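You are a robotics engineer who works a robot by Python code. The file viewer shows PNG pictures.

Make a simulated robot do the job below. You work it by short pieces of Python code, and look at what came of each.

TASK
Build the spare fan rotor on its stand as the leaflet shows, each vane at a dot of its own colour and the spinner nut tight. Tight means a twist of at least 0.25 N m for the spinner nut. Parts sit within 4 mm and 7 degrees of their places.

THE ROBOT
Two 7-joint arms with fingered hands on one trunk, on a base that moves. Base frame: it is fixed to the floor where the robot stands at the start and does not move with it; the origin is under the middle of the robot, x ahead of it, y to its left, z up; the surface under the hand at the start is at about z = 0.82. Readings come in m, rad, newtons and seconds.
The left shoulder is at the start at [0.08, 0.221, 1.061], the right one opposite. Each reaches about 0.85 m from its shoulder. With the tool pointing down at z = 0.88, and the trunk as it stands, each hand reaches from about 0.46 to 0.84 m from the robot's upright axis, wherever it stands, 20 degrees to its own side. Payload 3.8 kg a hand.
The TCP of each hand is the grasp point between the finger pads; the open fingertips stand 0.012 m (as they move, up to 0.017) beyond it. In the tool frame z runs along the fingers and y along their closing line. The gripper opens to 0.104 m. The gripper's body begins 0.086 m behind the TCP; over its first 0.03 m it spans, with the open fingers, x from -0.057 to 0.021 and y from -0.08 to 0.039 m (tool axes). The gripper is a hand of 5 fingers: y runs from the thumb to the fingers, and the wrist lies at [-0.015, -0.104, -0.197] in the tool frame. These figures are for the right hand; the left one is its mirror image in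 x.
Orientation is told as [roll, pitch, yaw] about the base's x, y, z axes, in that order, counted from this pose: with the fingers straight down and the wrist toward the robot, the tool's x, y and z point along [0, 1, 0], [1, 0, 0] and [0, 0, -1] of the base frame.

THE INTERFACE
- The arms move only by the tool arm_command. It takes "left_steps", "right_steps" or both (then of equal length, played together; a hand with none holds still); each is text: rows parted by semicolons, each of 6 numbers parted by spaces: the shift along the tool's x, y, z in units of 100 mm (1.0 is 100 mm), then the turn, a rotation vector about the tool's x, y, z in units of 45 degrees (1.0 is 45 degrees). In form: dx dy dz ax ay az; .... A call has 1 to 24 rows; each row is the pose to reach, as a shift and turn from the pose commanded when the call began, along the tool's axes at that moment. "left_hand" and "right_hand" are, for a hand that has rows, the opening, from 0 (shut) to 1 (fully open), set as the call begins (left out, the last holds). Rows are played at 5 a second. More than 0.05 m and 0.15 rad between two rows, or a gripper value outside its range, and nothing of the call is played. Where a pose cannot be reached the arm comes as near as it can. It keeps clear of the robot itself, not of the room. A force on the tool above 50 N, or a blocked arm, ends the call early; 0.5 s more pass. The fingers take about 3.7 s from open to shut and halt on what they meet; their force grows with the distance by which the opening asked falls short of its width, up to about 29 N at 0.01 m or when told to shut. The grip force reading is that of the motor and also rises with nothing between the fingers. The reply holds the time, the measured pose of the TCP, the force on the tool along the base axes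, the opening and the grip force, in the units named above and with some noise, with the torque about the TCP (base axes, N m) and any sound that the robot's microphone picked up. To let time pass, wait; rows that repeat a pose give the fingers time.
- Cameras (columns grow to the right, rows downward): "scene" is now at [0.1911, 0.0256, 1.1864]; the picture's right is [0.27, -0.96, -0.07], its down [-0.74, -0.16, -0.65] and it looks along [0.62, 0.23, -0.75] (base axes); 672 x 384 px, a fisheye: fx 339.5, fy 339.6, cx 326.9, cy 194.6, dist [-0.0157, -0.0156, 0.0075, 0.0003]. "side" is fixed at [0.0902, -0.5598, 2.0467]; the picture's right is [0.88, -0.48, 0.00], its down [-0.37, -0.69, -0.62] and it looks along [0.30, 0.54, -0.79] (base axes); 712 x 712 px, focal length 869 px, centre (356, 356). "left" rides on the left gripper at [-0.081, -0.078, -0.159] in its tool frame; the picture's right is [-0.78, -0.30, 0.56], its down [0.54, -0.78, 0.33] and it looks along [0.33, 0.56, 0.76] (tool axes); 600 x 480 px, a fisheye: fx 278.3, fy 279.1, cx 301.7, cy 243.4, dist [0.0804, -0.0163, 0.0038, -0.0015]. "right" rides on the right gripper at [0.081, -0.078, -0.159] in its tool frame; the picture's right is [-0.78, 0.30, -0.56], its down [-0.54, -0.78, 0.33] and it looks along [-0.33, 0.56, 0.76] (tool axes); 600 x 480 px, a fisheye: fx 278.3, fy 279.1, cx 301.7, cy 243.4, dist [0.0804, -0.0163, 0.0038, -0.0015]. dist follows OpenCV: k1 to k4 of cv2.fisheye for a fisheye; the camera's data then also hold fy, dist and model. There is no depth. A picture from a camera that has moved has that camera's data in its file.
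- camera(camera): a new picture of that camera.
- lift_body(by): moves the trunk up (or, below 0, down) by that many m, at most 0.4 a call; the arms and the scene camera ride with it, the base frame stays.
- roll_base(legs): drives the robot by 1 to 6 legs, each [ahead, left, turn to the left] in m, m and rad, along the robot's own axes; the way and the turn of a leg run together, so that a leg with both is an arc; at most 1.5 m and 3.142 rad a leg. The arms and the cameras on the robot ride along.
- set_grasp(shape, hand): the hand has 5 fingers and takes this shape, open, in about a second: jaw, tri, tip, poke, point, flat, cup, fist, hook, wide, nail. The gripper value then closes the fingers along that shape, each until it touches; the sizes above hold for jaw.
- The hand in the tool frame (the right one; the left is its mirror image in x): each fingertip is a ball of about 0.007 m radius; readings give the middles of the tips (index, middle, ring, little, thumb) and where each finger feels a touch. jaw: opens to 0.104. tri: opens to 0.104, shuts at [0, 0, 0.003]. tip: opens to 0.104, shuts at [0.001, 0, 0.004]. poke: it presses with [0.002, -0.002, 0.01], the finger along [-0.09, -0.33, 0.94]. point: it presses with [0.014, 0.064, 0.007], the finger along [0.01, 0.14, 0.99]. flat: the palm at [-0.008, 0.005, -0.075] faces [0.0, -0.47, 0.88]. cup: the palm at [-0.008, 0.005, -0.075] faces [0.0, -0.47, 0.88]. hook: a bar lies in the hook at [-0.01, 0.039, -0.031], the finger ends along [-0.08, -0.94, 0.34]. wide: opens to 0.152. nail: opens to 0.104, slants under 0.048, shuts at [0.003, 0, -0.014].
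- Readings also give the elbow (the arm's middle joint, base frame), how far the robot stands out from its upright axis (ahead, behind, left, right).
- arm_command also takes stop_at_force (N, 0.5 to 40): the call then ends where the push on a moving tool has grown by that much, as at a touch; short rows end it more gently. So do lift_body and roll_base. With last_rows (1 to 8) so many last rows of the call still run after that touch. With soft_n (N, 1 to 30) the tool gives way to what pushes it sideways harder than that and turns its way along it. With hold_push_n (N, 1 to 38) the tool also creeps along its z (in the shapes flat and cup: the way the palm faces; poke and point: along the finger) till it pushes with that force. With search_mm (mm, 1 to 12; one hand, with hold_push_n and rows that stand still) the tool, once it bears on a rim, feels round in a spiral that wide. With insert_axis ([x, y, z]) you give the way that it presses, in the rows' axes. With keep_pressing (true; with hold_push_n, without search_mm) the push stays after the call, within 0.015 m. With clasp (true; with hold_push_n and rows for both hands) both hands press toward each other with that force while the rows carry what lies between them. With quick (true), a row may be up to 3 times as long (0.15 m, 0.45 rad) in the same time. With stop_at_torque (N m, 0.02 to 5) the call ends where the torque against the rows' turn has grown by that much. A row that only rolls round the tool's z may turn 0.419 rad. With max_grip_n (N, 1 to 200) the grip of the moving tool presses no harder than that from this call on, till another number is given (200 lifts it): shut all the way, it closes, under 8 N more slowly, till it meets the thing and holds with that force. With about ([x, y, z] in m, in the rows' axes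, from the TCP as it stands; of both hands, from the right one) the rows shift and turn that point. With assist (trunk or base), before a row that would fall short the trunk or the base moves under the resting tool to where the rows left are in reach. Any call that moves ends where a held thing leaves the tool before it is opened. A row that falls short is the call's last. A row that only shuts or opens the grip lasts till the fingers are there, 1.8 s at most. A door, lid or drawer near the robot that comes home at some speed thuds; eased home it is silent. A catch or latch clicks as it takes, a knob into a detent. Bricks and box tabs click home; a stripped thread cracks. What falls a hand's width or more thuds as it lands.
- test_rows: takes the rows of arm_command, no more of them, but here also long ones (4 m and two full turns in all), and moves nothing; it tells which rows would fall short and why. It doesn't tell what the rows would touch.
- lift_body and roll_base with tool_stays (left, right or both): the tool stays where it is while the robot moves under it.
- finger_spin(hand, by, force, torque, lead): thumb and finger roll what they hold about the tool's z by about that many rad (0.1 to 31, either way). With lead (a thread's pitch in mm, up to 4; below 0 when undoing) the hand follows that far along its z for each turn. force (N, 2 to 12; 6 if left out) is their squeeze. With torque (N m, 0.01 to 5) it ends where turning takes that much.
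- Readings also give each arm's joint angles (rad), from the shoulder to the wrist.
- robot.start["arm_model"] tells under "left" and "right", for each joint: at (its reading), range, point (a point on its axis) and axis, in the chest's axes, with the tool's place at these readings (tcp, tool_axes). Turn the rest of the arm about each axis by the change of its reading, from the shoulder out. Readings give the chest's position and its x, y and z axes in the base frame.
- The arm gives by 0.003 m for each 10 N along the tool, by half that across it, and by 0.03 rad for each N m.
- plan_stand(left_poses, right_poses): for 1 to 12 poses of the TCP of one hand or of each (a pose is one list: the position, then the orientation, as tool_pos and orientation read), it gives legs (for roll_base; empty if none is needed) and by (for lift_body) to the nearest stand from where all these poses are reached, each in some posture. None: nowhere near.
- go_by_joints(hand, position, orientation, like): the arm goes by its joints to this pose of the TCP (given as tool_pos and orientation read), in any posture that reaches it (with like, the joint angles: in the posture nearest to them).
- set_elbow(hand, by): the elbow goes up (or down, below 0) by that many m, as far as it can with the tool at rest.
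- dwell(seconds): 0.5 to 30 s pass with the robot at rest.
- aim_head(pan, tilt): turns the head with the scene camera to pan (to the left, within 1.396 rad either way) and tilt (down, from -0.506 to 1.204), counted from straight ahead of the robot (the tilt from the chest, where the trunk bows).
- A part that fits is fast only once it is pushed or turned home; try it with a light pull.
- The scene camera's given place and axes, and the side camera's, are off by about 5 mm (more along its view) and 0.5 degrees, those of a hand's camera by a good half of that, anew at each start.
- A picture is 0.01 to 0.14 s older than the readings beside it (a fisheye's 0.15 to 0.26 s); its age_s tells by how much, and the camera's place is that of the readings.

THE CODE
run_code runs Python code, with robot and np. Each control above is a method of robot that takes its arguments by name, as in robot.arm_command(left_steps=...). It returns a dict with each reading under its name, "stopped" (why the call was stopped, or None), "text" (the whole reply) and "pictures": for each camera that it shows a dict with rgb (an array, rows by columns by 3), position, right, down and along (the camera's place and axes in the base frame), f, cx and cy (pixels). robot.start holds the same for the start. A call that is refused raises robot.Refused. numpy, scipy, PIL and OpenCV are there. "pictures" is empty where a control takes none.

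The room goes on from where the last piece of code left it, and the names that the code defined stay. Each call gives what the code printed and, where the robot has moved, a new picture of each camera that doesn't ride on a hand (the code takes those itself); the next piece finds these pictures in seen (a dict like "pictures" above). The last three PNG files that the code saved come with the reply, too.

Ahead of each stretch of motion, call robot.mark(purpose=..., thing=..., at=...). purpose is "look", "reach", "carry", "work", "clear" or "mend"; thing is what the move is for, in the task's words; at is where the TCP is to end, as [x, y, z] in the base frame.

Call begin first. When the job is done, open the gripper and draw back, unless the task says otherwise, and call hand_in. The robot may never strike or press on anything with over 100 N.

Request:
begin()

```text
The code runs in /workdir/runs/start0.
t: 0.0
left_tool_pos: [0.3251, 0.4383, 1.1419]
left_orientation: [-0.001, -0.001, -0.001]
left_force: [-0.3, 0.1, -0.9]
left_ft_torque: [0.04, 0.01, 0.01]
left_opening: 0.1039
left_finger_force: 0.0
left_shape: jaw
left_fingertips: [[-0.0056, 0.0576, 0.0035], [0.0113, 0.0592, 0.0039], [0.028, 0.0601, 0.0002], [0.0428, 0.0566, -0.0194], [-0.0001, -0.0588, 0.0019]]
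left_joint angles: [-0.213, 1.429, 1.564, 1.988, 1.703, -2.011, 0.305]
left_elbow: [0.0737, 0.5145, 1.0468]
right_tool_pos: [0.4276, 0.0507, 1.1273]
right_orientation: [0.001, 0.0, 0.0]
right_force: [-1.1, -0.7, 0.4]
right_ft_torque: [0.0, 0.01, -0.01]
right_opening: 0.1036
right_finger_force: 0.0
right_shape: jaw
right_fingertips: [[0.0058, 0.0576, 0.0037], [-0.0113, 0.0593, 0.0049], [-0.0278, 0.0586, 0.0005], [-0.0434, 0.0565, -0.0184], [0.0, -0.0585, 0.0025]]
right_joint angles: [2.201, 0.222, -1.124, 1.758, -1.77, 1.99, -1.707]
right_elbow: [0.3464, -0.259, 1.1812]
trunk travel left (down, up): [-0.149, 0.307]
robot x, y, heading: [-0.0036, 0.0006, 0.002]
stands out: [0.504, 0.316, 0.573, 0.323]
chest position: [0.0411, 0.0009, 1.0706]
chest axes: [[0.9696, 0.0, -0.2445], [0.0, 1.0, -0.0001], [0.2445, 0.0001, 0.9696]]
head pan, tilt: [0.284, 0.618]
at 0 s; pictures: scene, side
```

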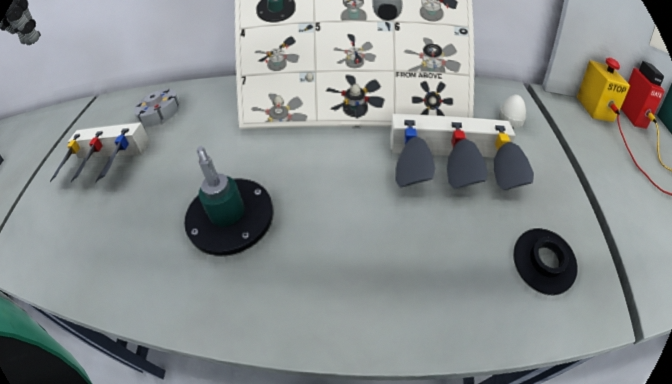

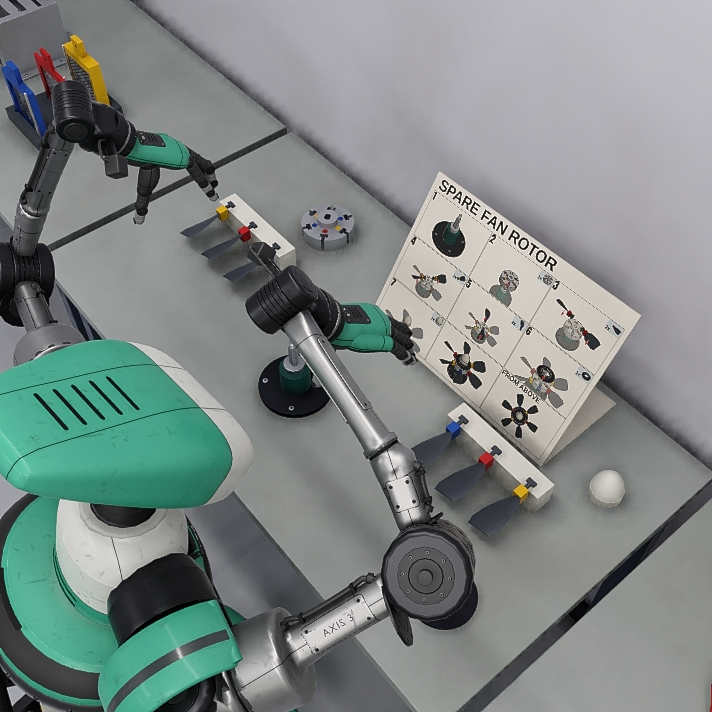

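```python
from PIL import Image
import json
print(robot.start.keys())
print(robot.start['arm_model'])
pics={}
for c in ['left','right','scene','side']:
    r=robot.camera(camera=c)
    p=r['pictures'][c]; pics[c]=p
    print(c,{k:v for k,v in p.items() if k!='rgb'})
    Image.fromarray(p['rgb']).save(f'{c}0.png')
Image.fromarray(pics['side']['rgb'][160:480,360:660]).resize((1200,1280),Image.LANCZOS).save('a.png')
Image.fromarray(pics['left']['rgb']).resize((1200,960),Image.LANCZOS).save('b.png')
Image.fromarray(pics['right']['rgb']).resize((1200,960),Image.LANCZOS).save('c.png')
```

```text
dict_keys(['stopped', 'text', 't', 'left_tool_pos', 'left_orientation', 'left_force', 'left_ft_torque', 'left_opening', 'left_finger_force', 'left_shape', 'left_fingertips', 'left_joint angles', 'left_elbow', 'right_tool_pos', 'right_orientation', 'right_force', 'right_ft_torque', 'right_opening', 'right_finger_force', 'right_shape', 'right_fingertips', 'right_joint angles', 'right_elbow', 'trunk travel left (down, up)', 'robot x, y, heading', 'stands out', 'chest position', 'chest axes', 'head pan, tilt', 'pictures', 'arm_model'])
{'left': {'at': [-0.21363, 1.42925, 1.56399, 1.98845, 1.70414, -2.0101, 0.30613], 'range': [[-1.15192, 2.96706], [-0.40143, 2.56563], [-2.56563, 2.56563], [0.03491, 2.51327], [-2.86234, 2.86234], [-2.00713, 2.00713], [-3.00197, 3.00197]], 'point': [[0.0397, 0.1519, 0.0002], [0.0397, 0.221, 0.0002], [0.0371, 0.3077, -0.0118], [0.0373, 0.5142, -0.0114], [0.0612, 0.5141, 0.095], [0.108, 0.4532, 0.3044], [0.1508, 0.4532, 0.2699]], 'axis': [[0.0, -1.0, -0.0001], [0.9773, 0.0001, -0.2118], [0.0299, -0.99, 0.1378], [0.9758, -0.0009, -0.2185], [-0.21, 0.2727, -0.9389], [-0.1897, -0.9534, -0.2345], [-0.7788, 0.0007, 0.6273]], 'slides': [False, False, False, False,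 False, False, False], 'tcp': [0.2575, 0.4381, 0.1387], 'tool_axes': [[0.0007, 1.0, -0.0002], [0.9697, -0.0006, 0.2444], [0.2444, -0.0004, -0.9697]]}, 'right': {'at': [2.20086, 0.22148, -1.12469, 1.75772, -1.76959, 1.98898, -1.70606], 'range': [[-1.15192, 2.96706], [-0.40143, 2.56563], [-2.56563, 2.56563], [0.03491, 2.51327], [-2.86234, 2.86234], [-2.00713, 2.00713], [-3.00197, 3.00197]], 'point': [[0.0397, -0.1522, 0.0002], [0.0397, -0.2212, 0.0002], [0.1087, -0.2405, 0.0505], [0.2671, -0.2594, 0.1818], [0.2644, -0.1659, 0.2379], [0.2111, 0.036, 0.3161], [0.2539, 0.0361, 0.2816]], 'axis': [[0.0, -1.0, -0.0001], [0.5894, 0.0001, -0.8079], [0.7881, -0.2198, 0.5749], [-0.6083, -0.4211, 0.6728], [-0.239, 0.9055, 0.3506], [-0.6219, 0.1346, -0.7714], [0.7785, 0.0001, -0.6276]], 'slides': [False, False, False, False, False, False, False], 'tcp': [0.3605, 0.0511, 0.1503], 'tool_axes': [[-0.0002, 1.0, -0.0002], [0.9698, 0.0003, 0.2441], [0.2441, -0.0001, -0.9698]]}}
left {'position': array([0.2473, 0.3569, 1.3002]), 'right': array([-0.2984, -0.7757, -0.5561]), 'down': array([-0.7754,  0.5368, -0.3326]), 'along': array([ 0.5565,  0.332 , -0.7616]), 'f': 278.3, 'cx': 301.7, 'cy': 243.4, 'fy': 279.1, 'dist': array([ 0.0804, -0.0163,  0.0038, -0.0015]), 'model': 'fisheye', 'age_s': 0.212}
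right {'position': array([0.3477, 0.1333, 1.2875]), 'right': array([ 0.2964, -0.7754,  0.5576]), 'down': array([-0.7771, -0.5352, -0.3312]), 'along': array([ 0.5552, -0.3352, -0.7612]), 'f': 278.3, 'cx': 301.7, 'cy': 243.4, 'fy': 279.1, 'dist': array([ 0.0804, -0.0163,  0.0038, -0.0015]), 'model': 'fisheye', 'age_s': 0.184}
scene {'position': array([0.1911, 0.0256, 1.1864]), 'right': array([ 0.2726, -0.9597, -0.0686]), 'down': array([-0.7386, -0.1631, -0.6541]), 'along': array([ 0.6165,  0.229 , -0.7533]), 'f': 339.5, 'cx': 326.9, 'cy': 194.6, 'fy': 339.6, 'dist': array([-0.0157, -0.0156,  0.0075,  0.0003]), 'model': 'fisheye', 'age_s': 0.186}
side {'position': array([ 0.0902, -0.5598,  2.0467]), 'right': array([ 0.8789, -0.4769,  0.    ]), 'down': array([-0.3744, -0.69  , -0.6195]), 'along': array([ 0.2954,  0.5445, -0.785 ]), 'f': 869.4, 'cx': 356.0, 'cy': 356.0, 'age_s': 0.015}
at 0 s; pictures: a.png, b.png, c.png
```

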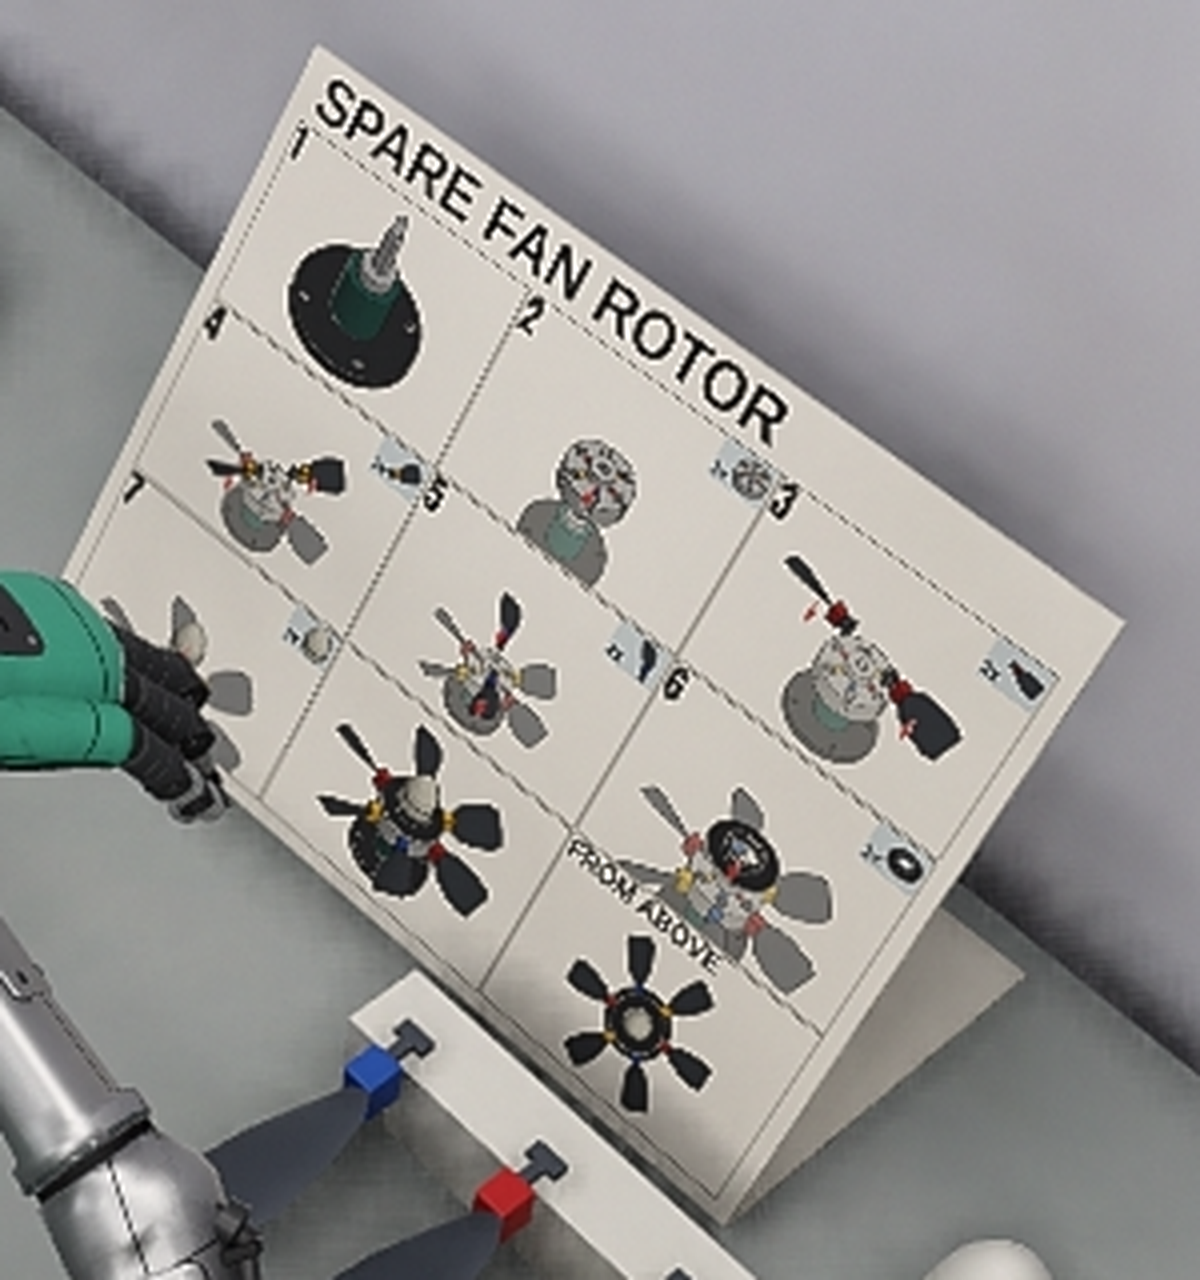

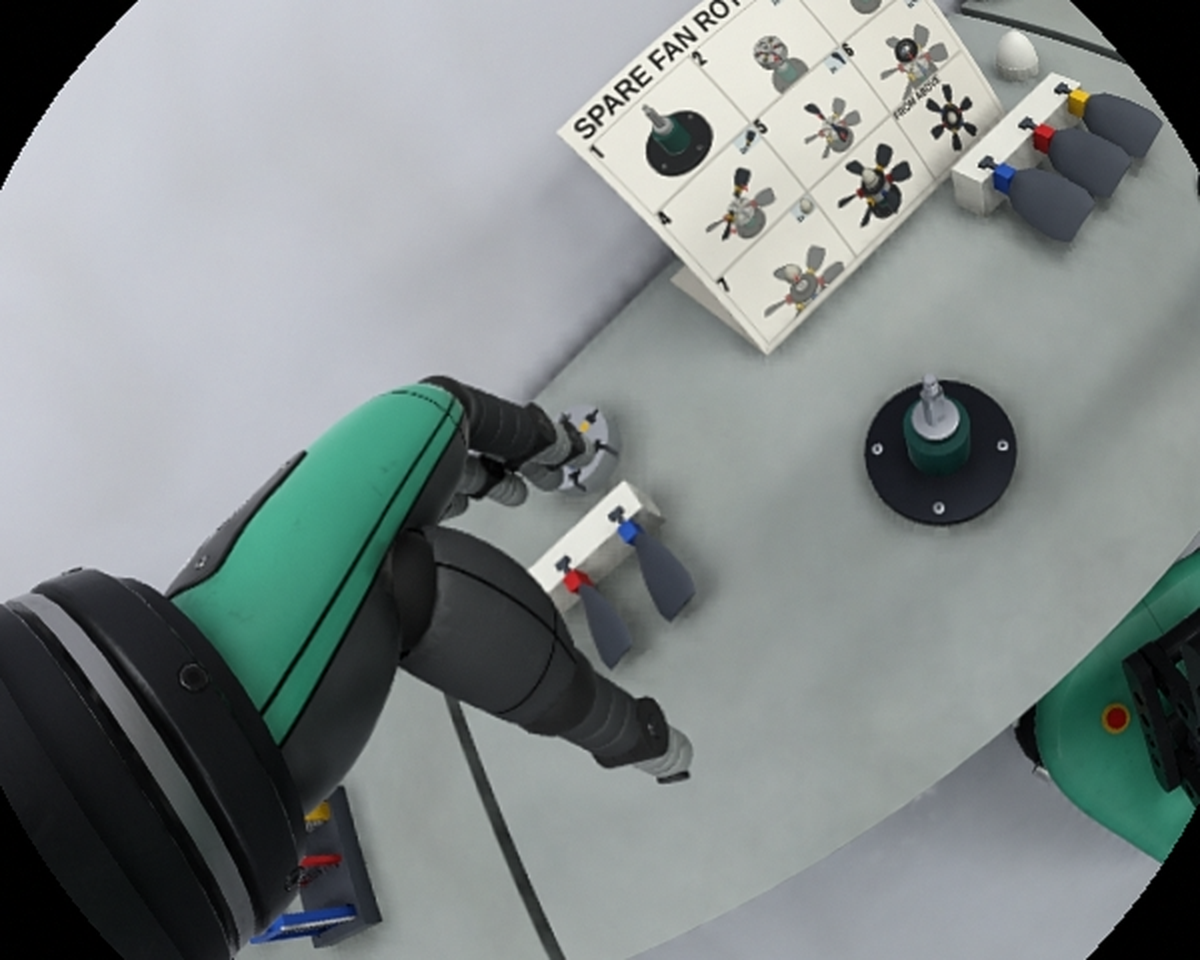

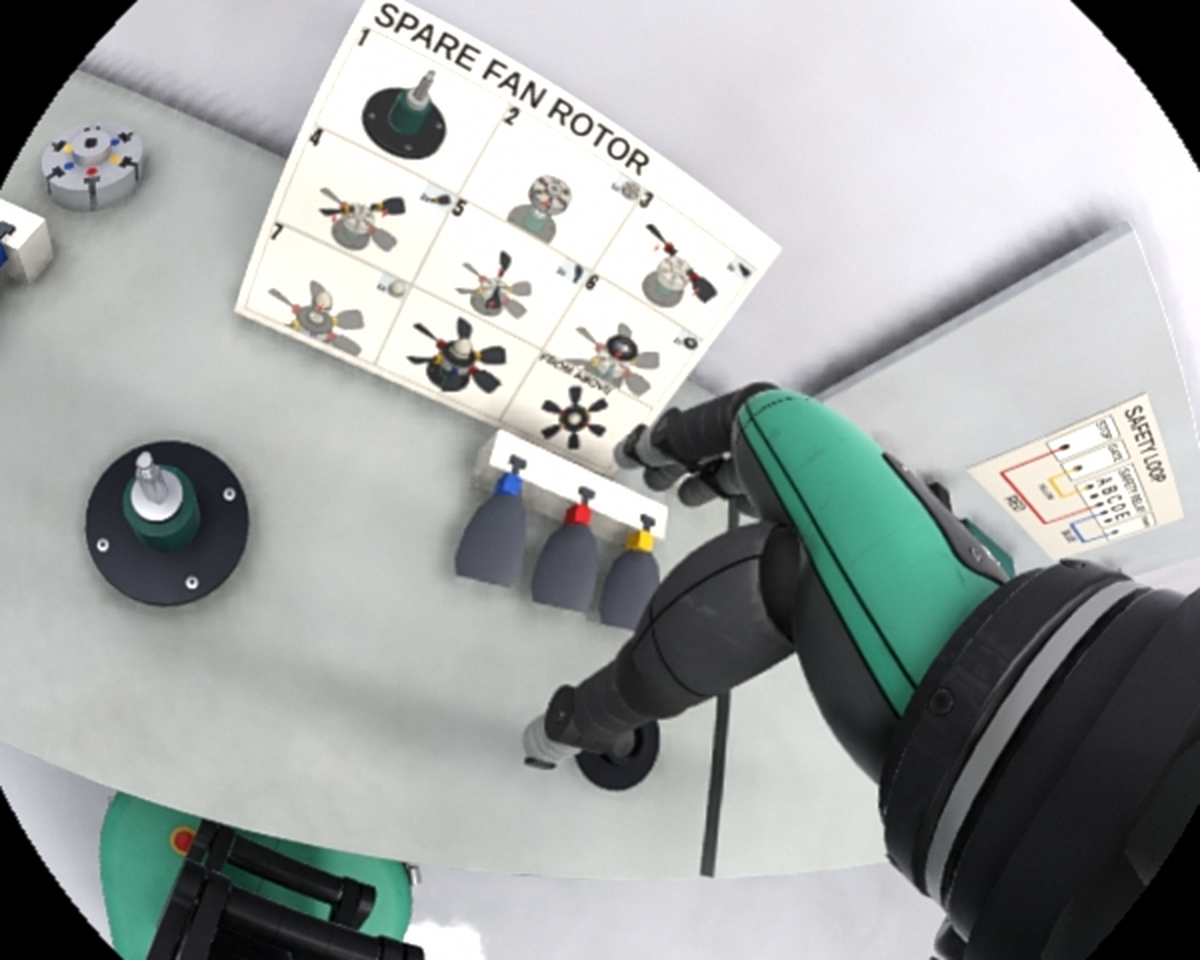

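```python
import cv2
from scipy.spatial.transform import Rotation as Rot
from scipy.optimize import least_squares
def camR(p):
    M=np.array([p['right'],p['down'],p['along']],float)
    u,s,vt=np.linalg.svd(M); return u@vt
def proj(p,X):
    X=np.asarray(X,float); sh=X.shape[:-1]
    Y=(X.reshape(-1,3)-p['position'])@camR(p).T
    if 'dist' in p:
        r=np.hypot(Y[:,0],Y[:,1]); th=np.arctan2(r,Y[:,2]); k=p['dist']
        td=th*(1+k[0]*th**2+k[1]*th**4+k[2]*th**6+k[3]*th**8)
        s=td/np.maximum(r,1e-12)
        uv=np.stack([p['f']*Y[:,0]*s+p['cx'],p['fy']*Y[:,1]*s+p['cy']],1)
    else:
        uv=np.stack([p['f']*Y[:,0]/Y[:,2]+p['cx'],p['f']*Y[:,1]/Y[:,2]+p['cy']],1)
    return uv.reshape(*sh,2)
def ray(p,u,v):
    if 'dist' in p:
        x=(u-p['cx'])/p['f']; y=(v-p['cy'])/p['fy']; td=np.hypot(x,y); th=td; k=p['dist']
        for i in range(30):
            f=th*(1+k[0]*th**2+k[1]*th**4+k[2]*th**6+k[3]*th**8)-td
            th-=f/(1+3*k[0]*th**2+5*k[1]*th**4+7*k[2]*th**6+9*k[3]*th**8)
        d=np.array([np.sin(th)*x/max(td,1e-12),np.sin(th)*y/max(td,1e-12),np.cos(th)])
    else:
        d=np.array([(u-p['cx'])/p['f'],(v-p['cy'])/p['f'],1]); d/=np.linalg.norm(d)
    return camR(p).T@d
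def onz(p,u,v,z):
    d=ray(p,u,v); o=np.array(p['position']); return o+d*(z-o[2])/d[2]
def tri(obs):
    A=np.zeros((3,3)); b=np.zeros(3)
    for p,u,v in obs:
        d=ray(p,u,v); M=np.eye(3)-np.outer(d,d); A+=M; b+=M@p['position']
    X=np.linalg.solve(A,b)
    return X,[np.round(proj(p,X)-[u,v],1) for p,u,v in obs]
def snap(c,n=6):
    ps=[robot.camera(camera=c)['pictures'][c] for i in range(n)]
    p=dict(ps[-1]); p['rgb']=np.clip(np.mean([q['rgb'].astype(float) for q in ps],0)+.5,0,255).astype(np.uint8)
    for k in ['position','right','down','along']: p[k]=np.mean([q[k] for q in ps],0)
    return p
def crop(p,u0,v0,u1,v1,s,name=None,grid=10,gamma=1.0):
    im=p['rgb'][v0:v1,u0:u1]
    if gamma!=1: im=(255*(im/255.)**gamma).astype(np.uint8)
    im=cv2.resize(im,None,fx=s,fy=s,interpolation=cv2.INTER_CUBIC)
    if grid:
        for u in range((u0//grid+1)*grid,u1,grid):
            x=int((u-u0+.5)*s); cv2.line(im,(x,0),(x,8),(255,0,0),1); cv2.putText(im,str(u),(x-12,20),0,.38,(255,0,0),1)
        for v in range((v0//grid+1)*grid,v1,grid):
            y=int((v-v0+.5)*s); cv2.line(im,(0,y),(8,y),(255,0,0),1); cv2.putText(im,str(v),(10,y+4),0,.38,(255,0,0),1)
    if name: Image.fromarray(im).save(name)
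    return im
def virt(p,X,half,n=600,up=(0,0,1)):
    # virtual pinhole view aimed at X, covering +-half m
    X=np.array(X,float); a=X-p['position']; D=np.linalg.norm(a); a/=D
    r=np.cross(a,up); r/=np.linalg.norm(r); d=np.cross(a,r)
    q={'position':np.array(p['position']),'right':r,'down':d,'along':a,'f':n/2*D/half,'cx':(n-1)/2,'cy':(n-1)/2}
    g=(np.arange(n)-(n-1)/2)/q['f']
    P=p['position']+a+g[None,:,None]*r+g[:,None,None]*d
    uv=proj(p,P).astype(np.float32)
    q['rgb']=cv2.remap(p['rgb'],uv[...,0],uv[...,1],cv2.INTER_CUBIC)
    return q
def ortho(p,c,half,n=600):
    # top view of plane z=c[2]; up = +x, left = +y
    g=(np.arange(n)-(n-1)/2)*2*half/n
    P=np.zeros((n,n,3)); P[...,0]=c[0]-g[:,None]; P[...,1]=c[1]-g[None,:]; P[...,2]=c[2]
    uv=proj(p,P).astype(np.float32)
    return cv2.remap(p['rgb'],uv[...,0],uv[...,1],cv2.INTER_CUBIC)
def save(im,name): Image.fromarray(im).save(name)
P0={c:snap(c,10) for c in ['left','right','scene','side']}
# leaflet corners
for nm,o in {'TL':[(P0['side'],439,171),(P0['left'],278.5,65)],'BL':[(P0['left'],383.5,176.5),(P0['right'],117,155),(P0['scene'],240,128)],'TR':[(P0['side'],641,315),(P0['right'],390,123)],
 'tip':[(P0['left'],465,190),(P0['right'],72,229),(P0['scene'],201,150)]}.items(): print(nm,tri(o))
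crop(P0['scene'],225,0,545,200,4,'a.png',20)
crop(P0['right'],110,0,400,240,5,'b.png',20,gamma=1.5)
crop(P0['scene'],40,70,290,270,5,'c.png',20)
```

```text
TL (array([0.75108748, 0.36919203, 1.09816388]), [array([-0.1,  4.1]), array([-3.6, -1. ])])
BL (array([0.61295293, 0.33579818, 0.82420799]), [array([0.7, 1.2]), array([-0.8, -0.6]), array([ 1.4, -1.3])])
TR (array([ 0.84440654, -0.03348106,  1.09044763]), [array([-0.8,  4.3]), array([ 0.5, -3.3])])
tip (array([0.42476042, 0.2609373 , 0.94625917]), [array([-0.6,  0. ]), array([-2.3,  1.1]), array([ 2.3, -1.1])])
at 0 s; pictures: a.png, b.png, c.png
```

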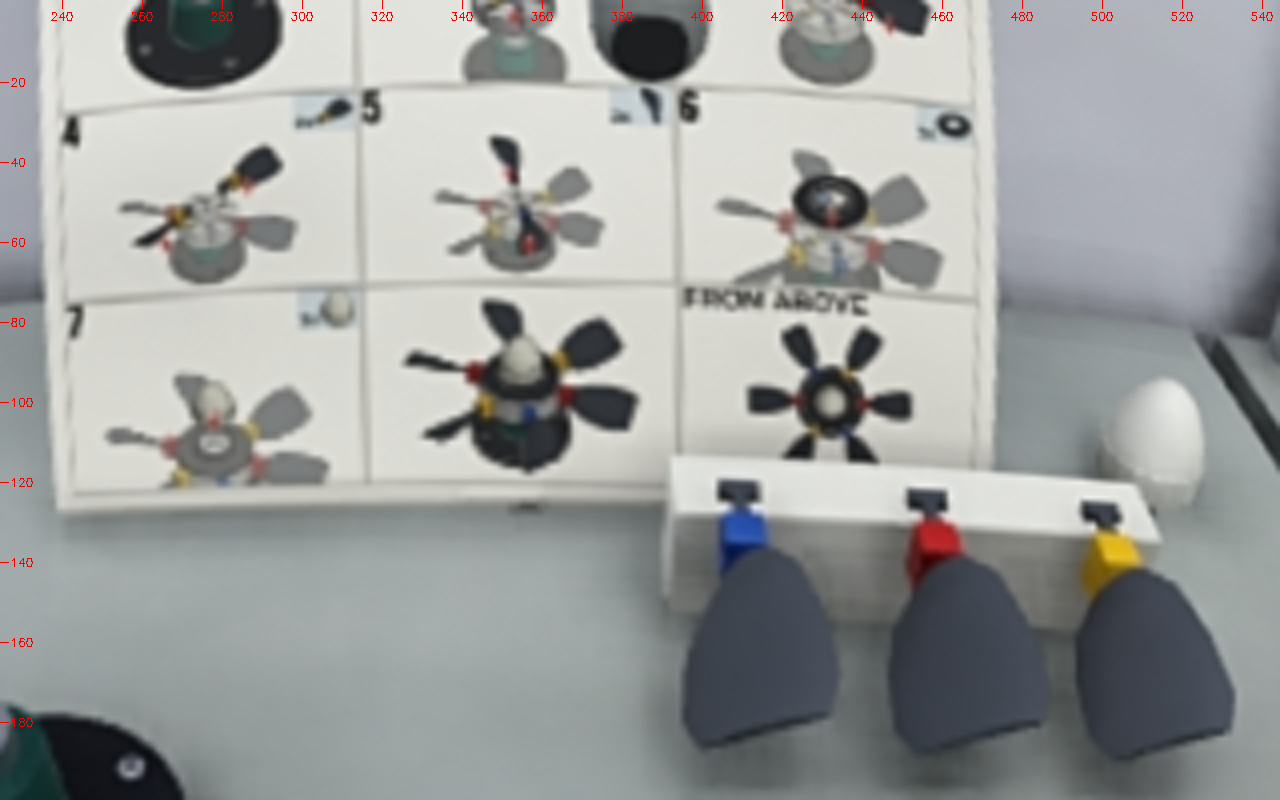

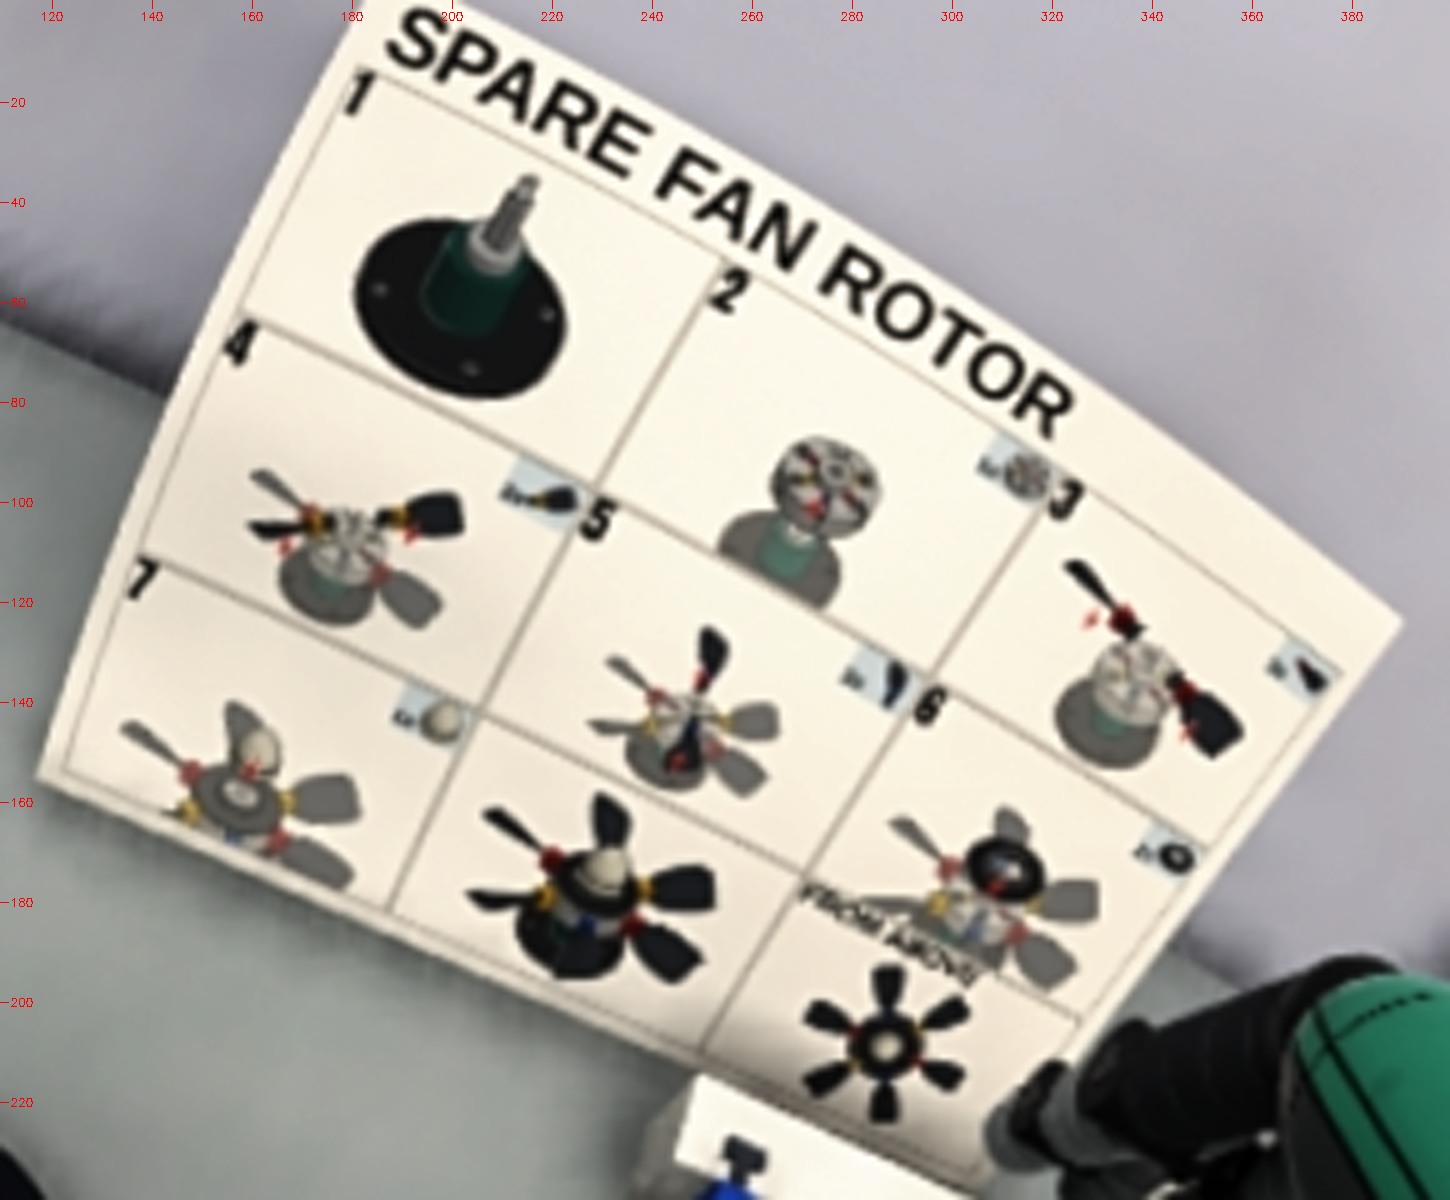

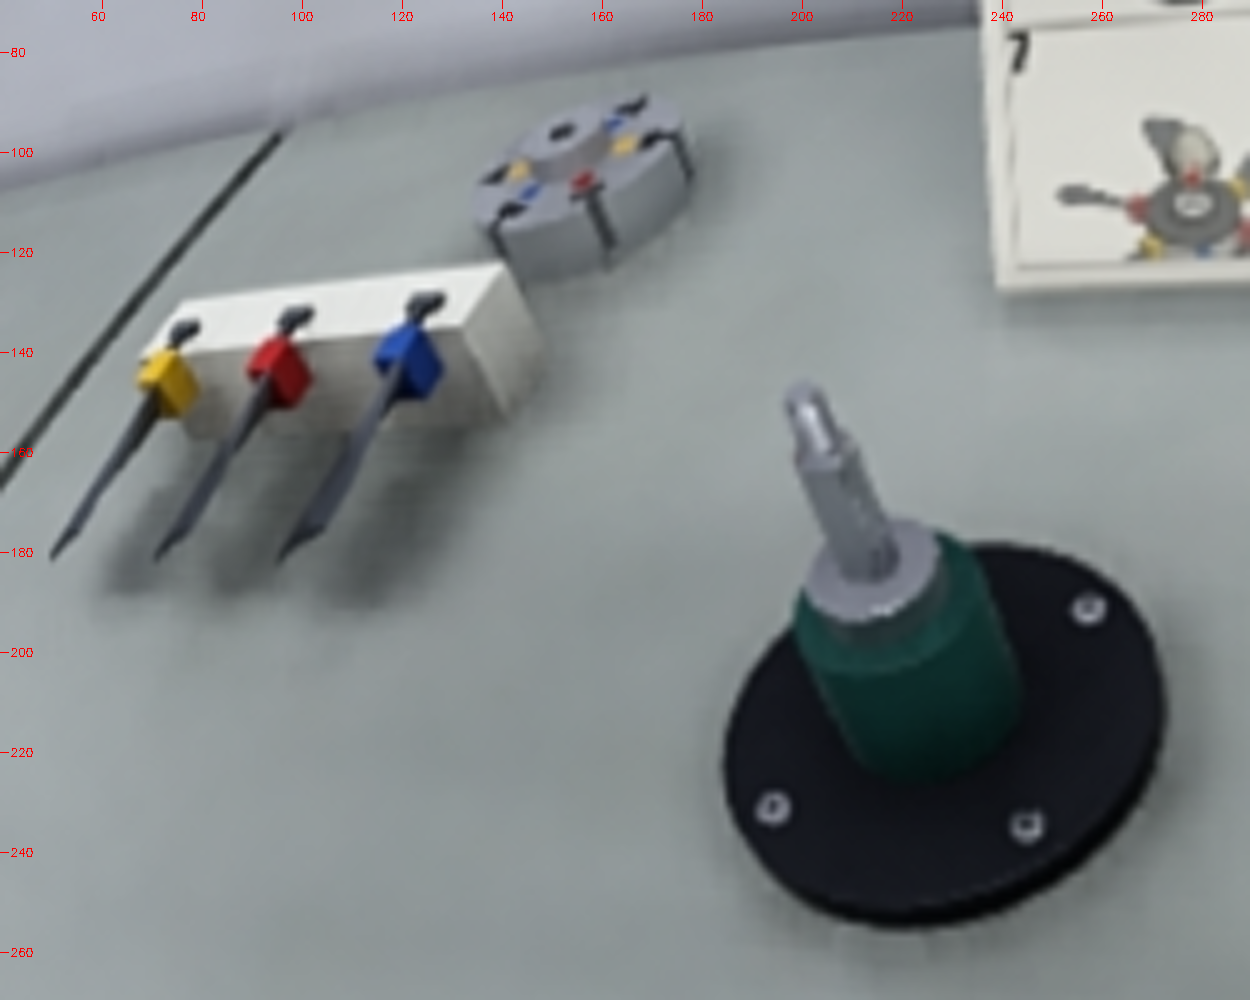

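```python
def mont(ims,cols):
    h=max(i.shape[0] for i in ims); w=max(i.shape[1] for i in ims)
    rows=(len(ims)+cols-1)//cols
    M=np.zeros((rows*h,cols*w,3),np.uint8)
    for k,i in enumerate(ims): M[k//cols*h:k//cols*h+i.shape[0],k%cols*w:k%cols*w+i.shape[1]]=i
    return M
save(mont([crop(P0['side'],294,195,364,260,10),crop(P0['right'],12,52,82,117,10),crop(P0['scene'],122,75,192,140,10),crop(P0['left'],255,195,325,260,10)],2),'a.png')
save(mont([crop(P0['side'],250,335,340,425,8),crop(P0['right'],38,215,128,305,8),crop(P0['scene'],180,140,270,230,8),crop(P0['left'],425,180,515,270,8)],2),'b.png')
save(mont([crop(P0['side'],570,455,650,525,9),crop(P0['scene'],505,225,585,297,9,gamma=.5),crop(P0['scene'],475,80,555,150,9),crop(P0['left'],470,0,550,70,9)],2),'c.png')
```

```text
at 0 s; pictures: a.png, b.png, c.png
```

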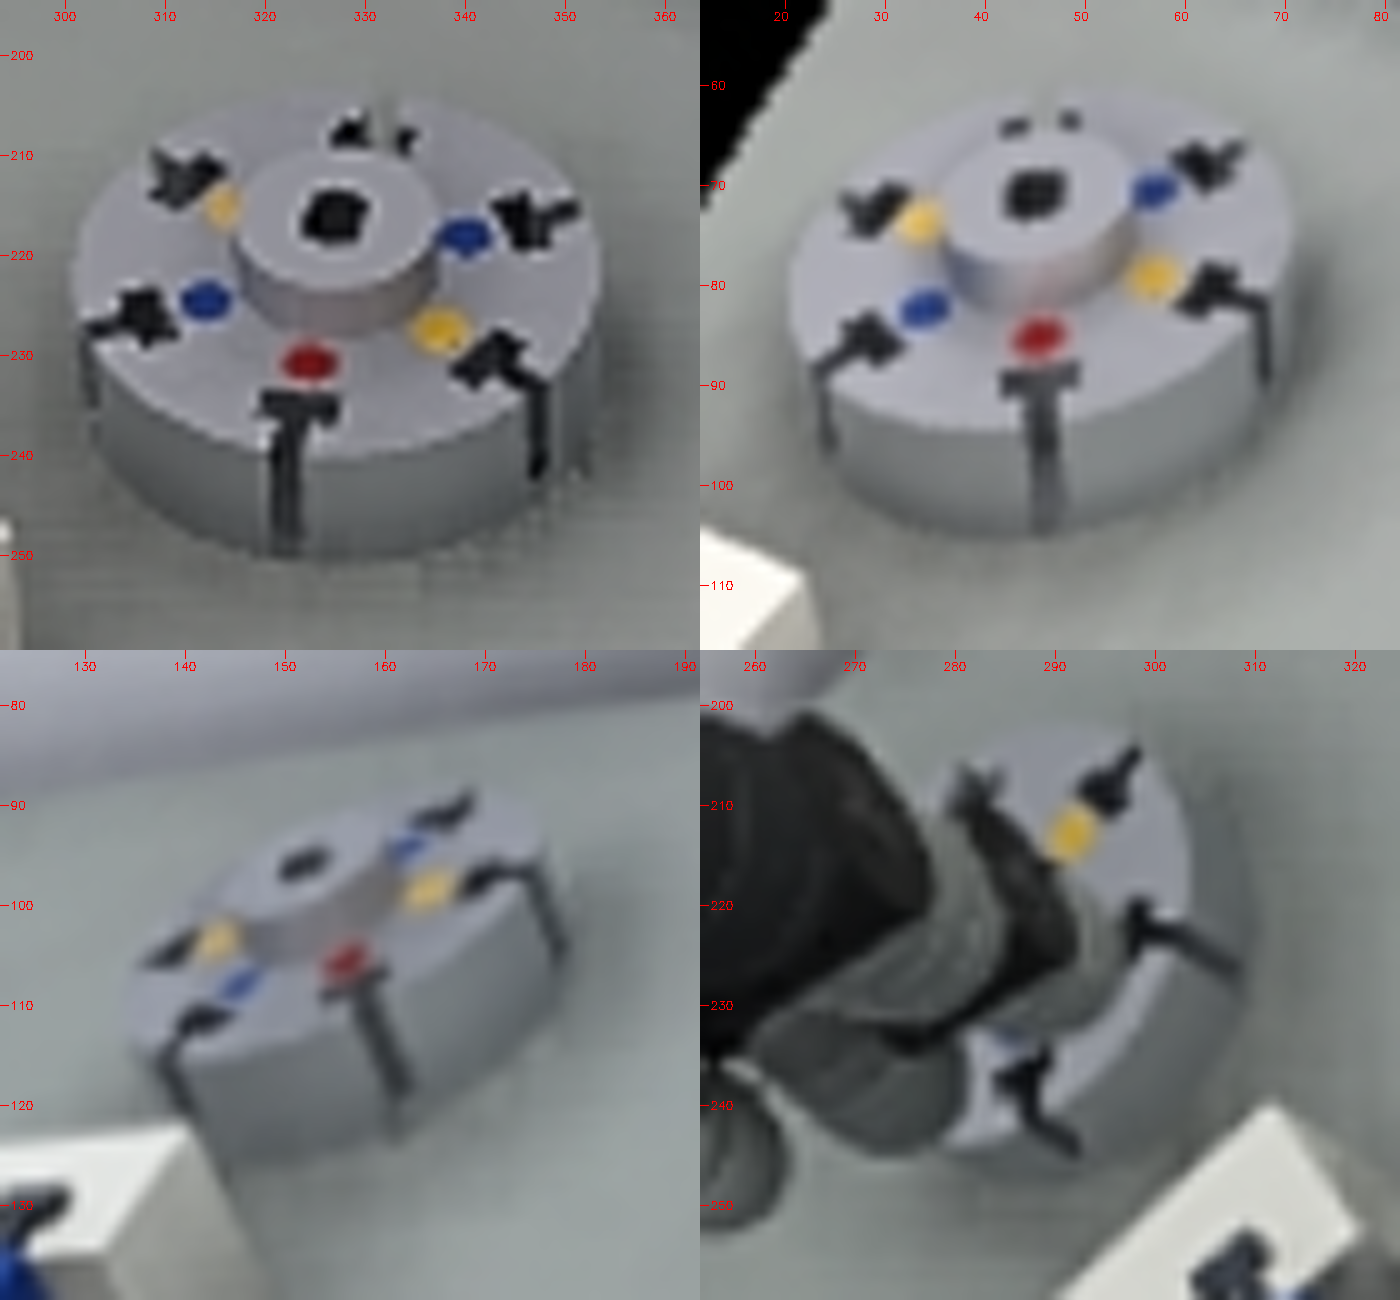

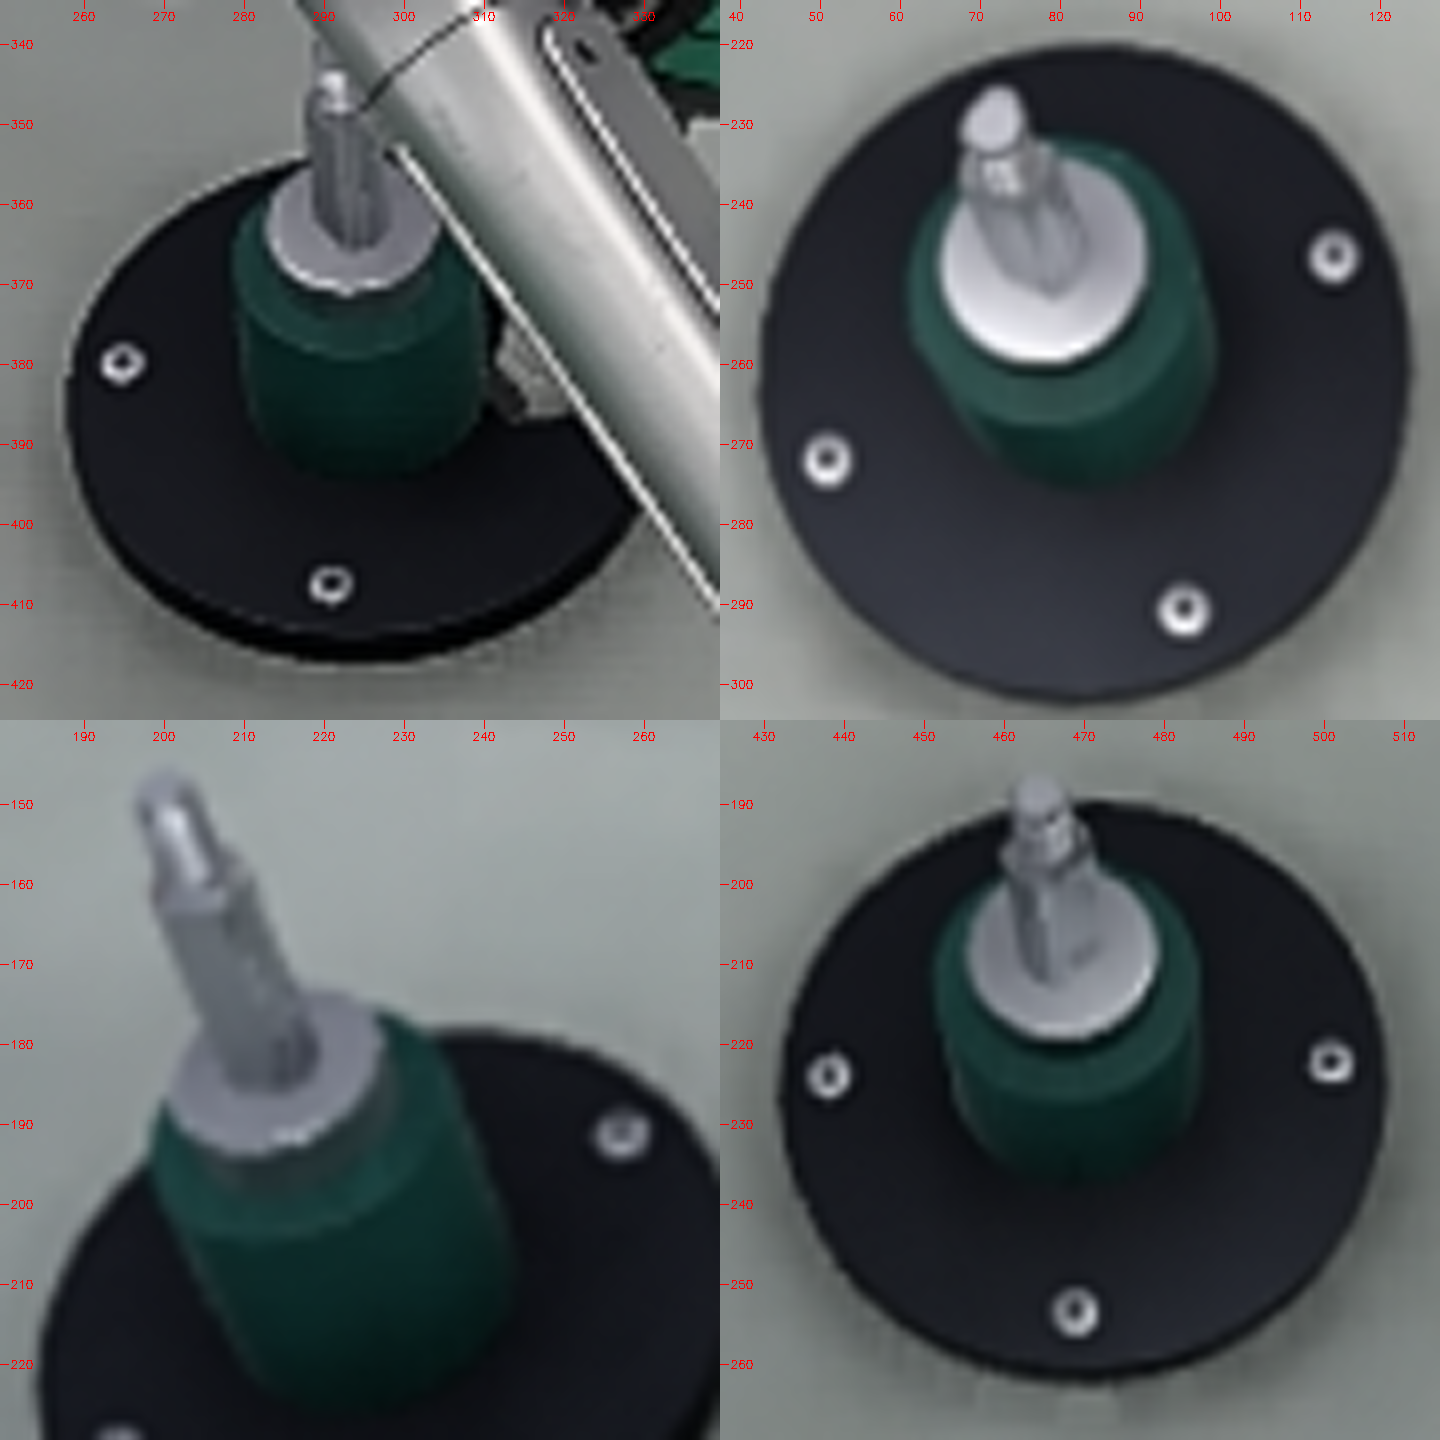

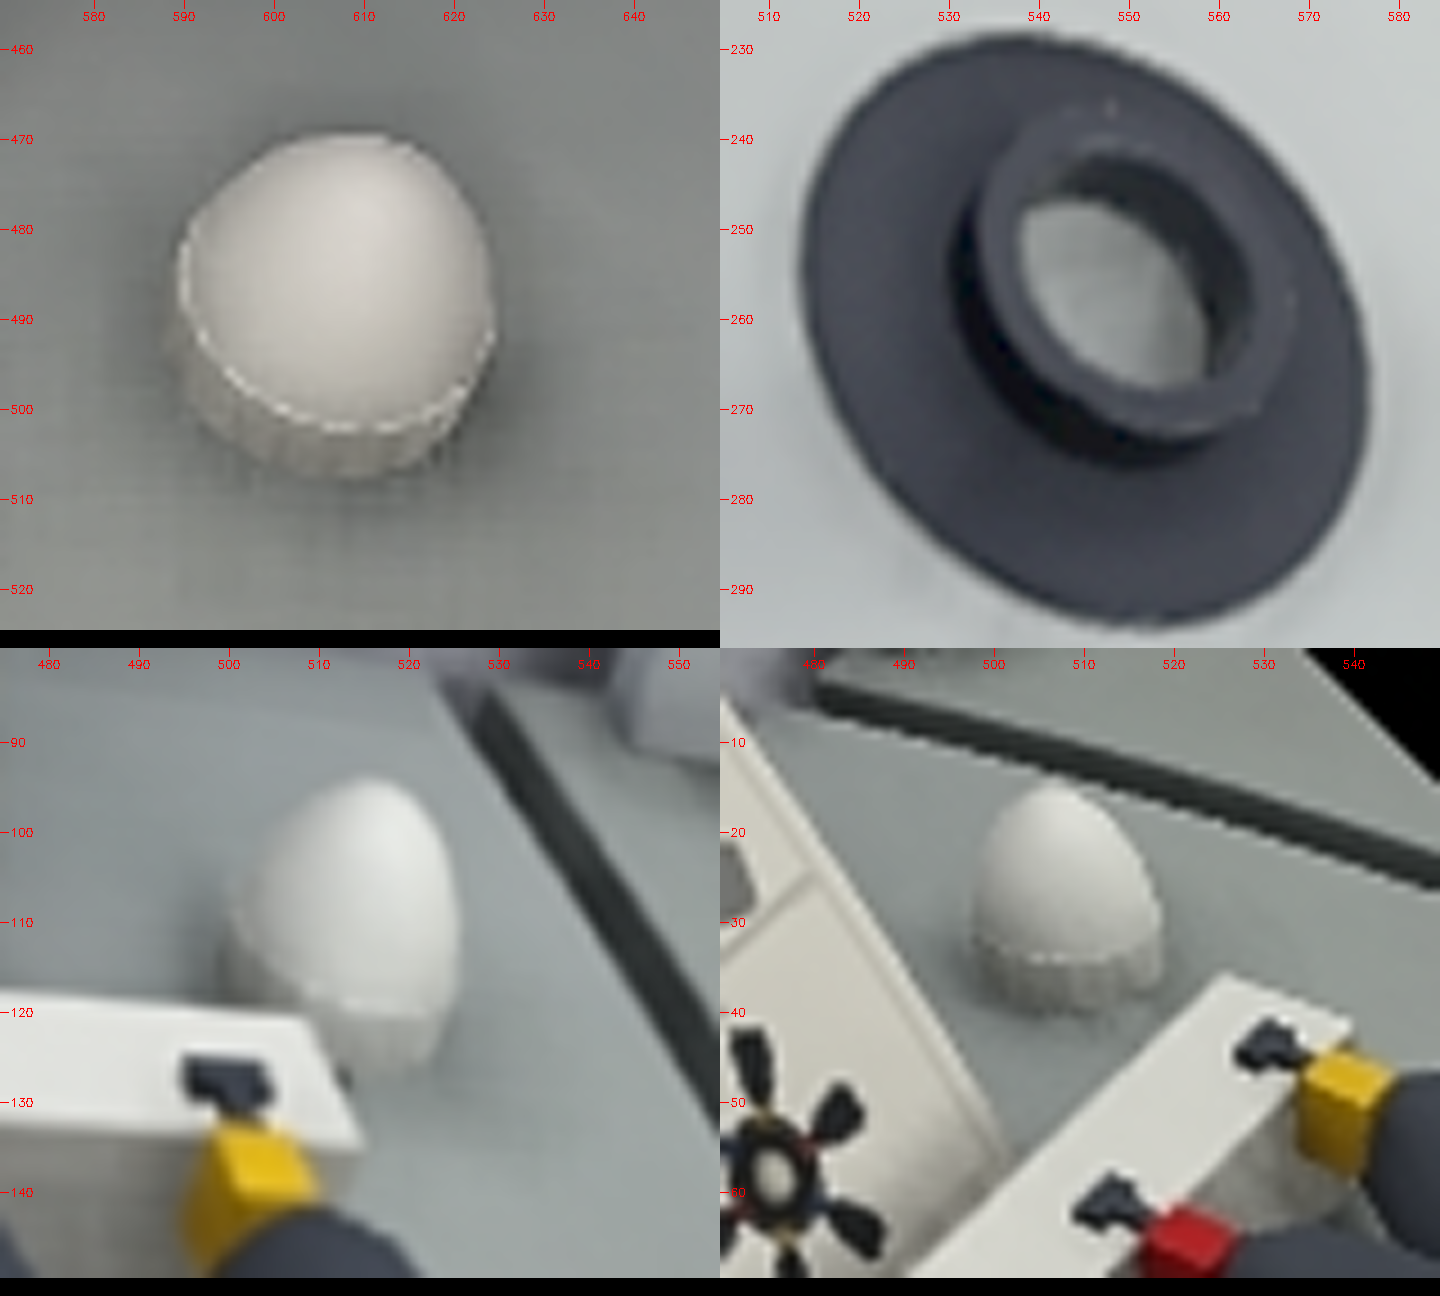

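```python
save(mont([crop(P0['side'],200,185,300,285,7),crop(P0['left'],255,230,355,340,7),crop(P0['scene'],55,105,155,190,7),crop(P0['right'],0,80,100,180,7)],2),'a.png')
save(mont([crop(P0['side'],430,395,560,525,6),crop(P0['left'],465,20,585,130,6),crop(P0['scene'],385,100,520,200,6),crop(P0['right'],220,205,345,320,6)],2),'b.png')
print(tri([(P0['side'],264.8,379.7),(P0['right'],50.8,271.8),(P0['scene'],194.2,231),(P0['left'],468.9,253.4)]))
print(tri([(P0['side'],290.9,407.4),(P0['right'],95.5,290.5),(P0['scene'],245,234.6),(P0['left'],500.9,222.1)]))
print(tri([(P0['side'],324.4,230.8),(P0['right'],45.4,85.2),(P0['scene'],156,105.7)]))
```

```text
(array([0.37776424, 0.29182957, 0.84343893]), [array([1.9, 5.5]), array([-5.2, -0.8]), array([-0.6, -4.7]), array([0.5, 0. ])])
(array([0.39155298, 0.21872633, 0.8440068 ]), [array([1.6, 5.3]), array([-4.5,  0.1]), array([-1.5, -5.5]), array([ 0.5, -0.3])])
(array([0.63467973, 0.5630312 , 0.8479433 ]), [array([2.7, 5.5]), array([-3.6, -4.3]), array([-0.1, -0.3])])
at 0 s; pictures: a.png, b.png
```

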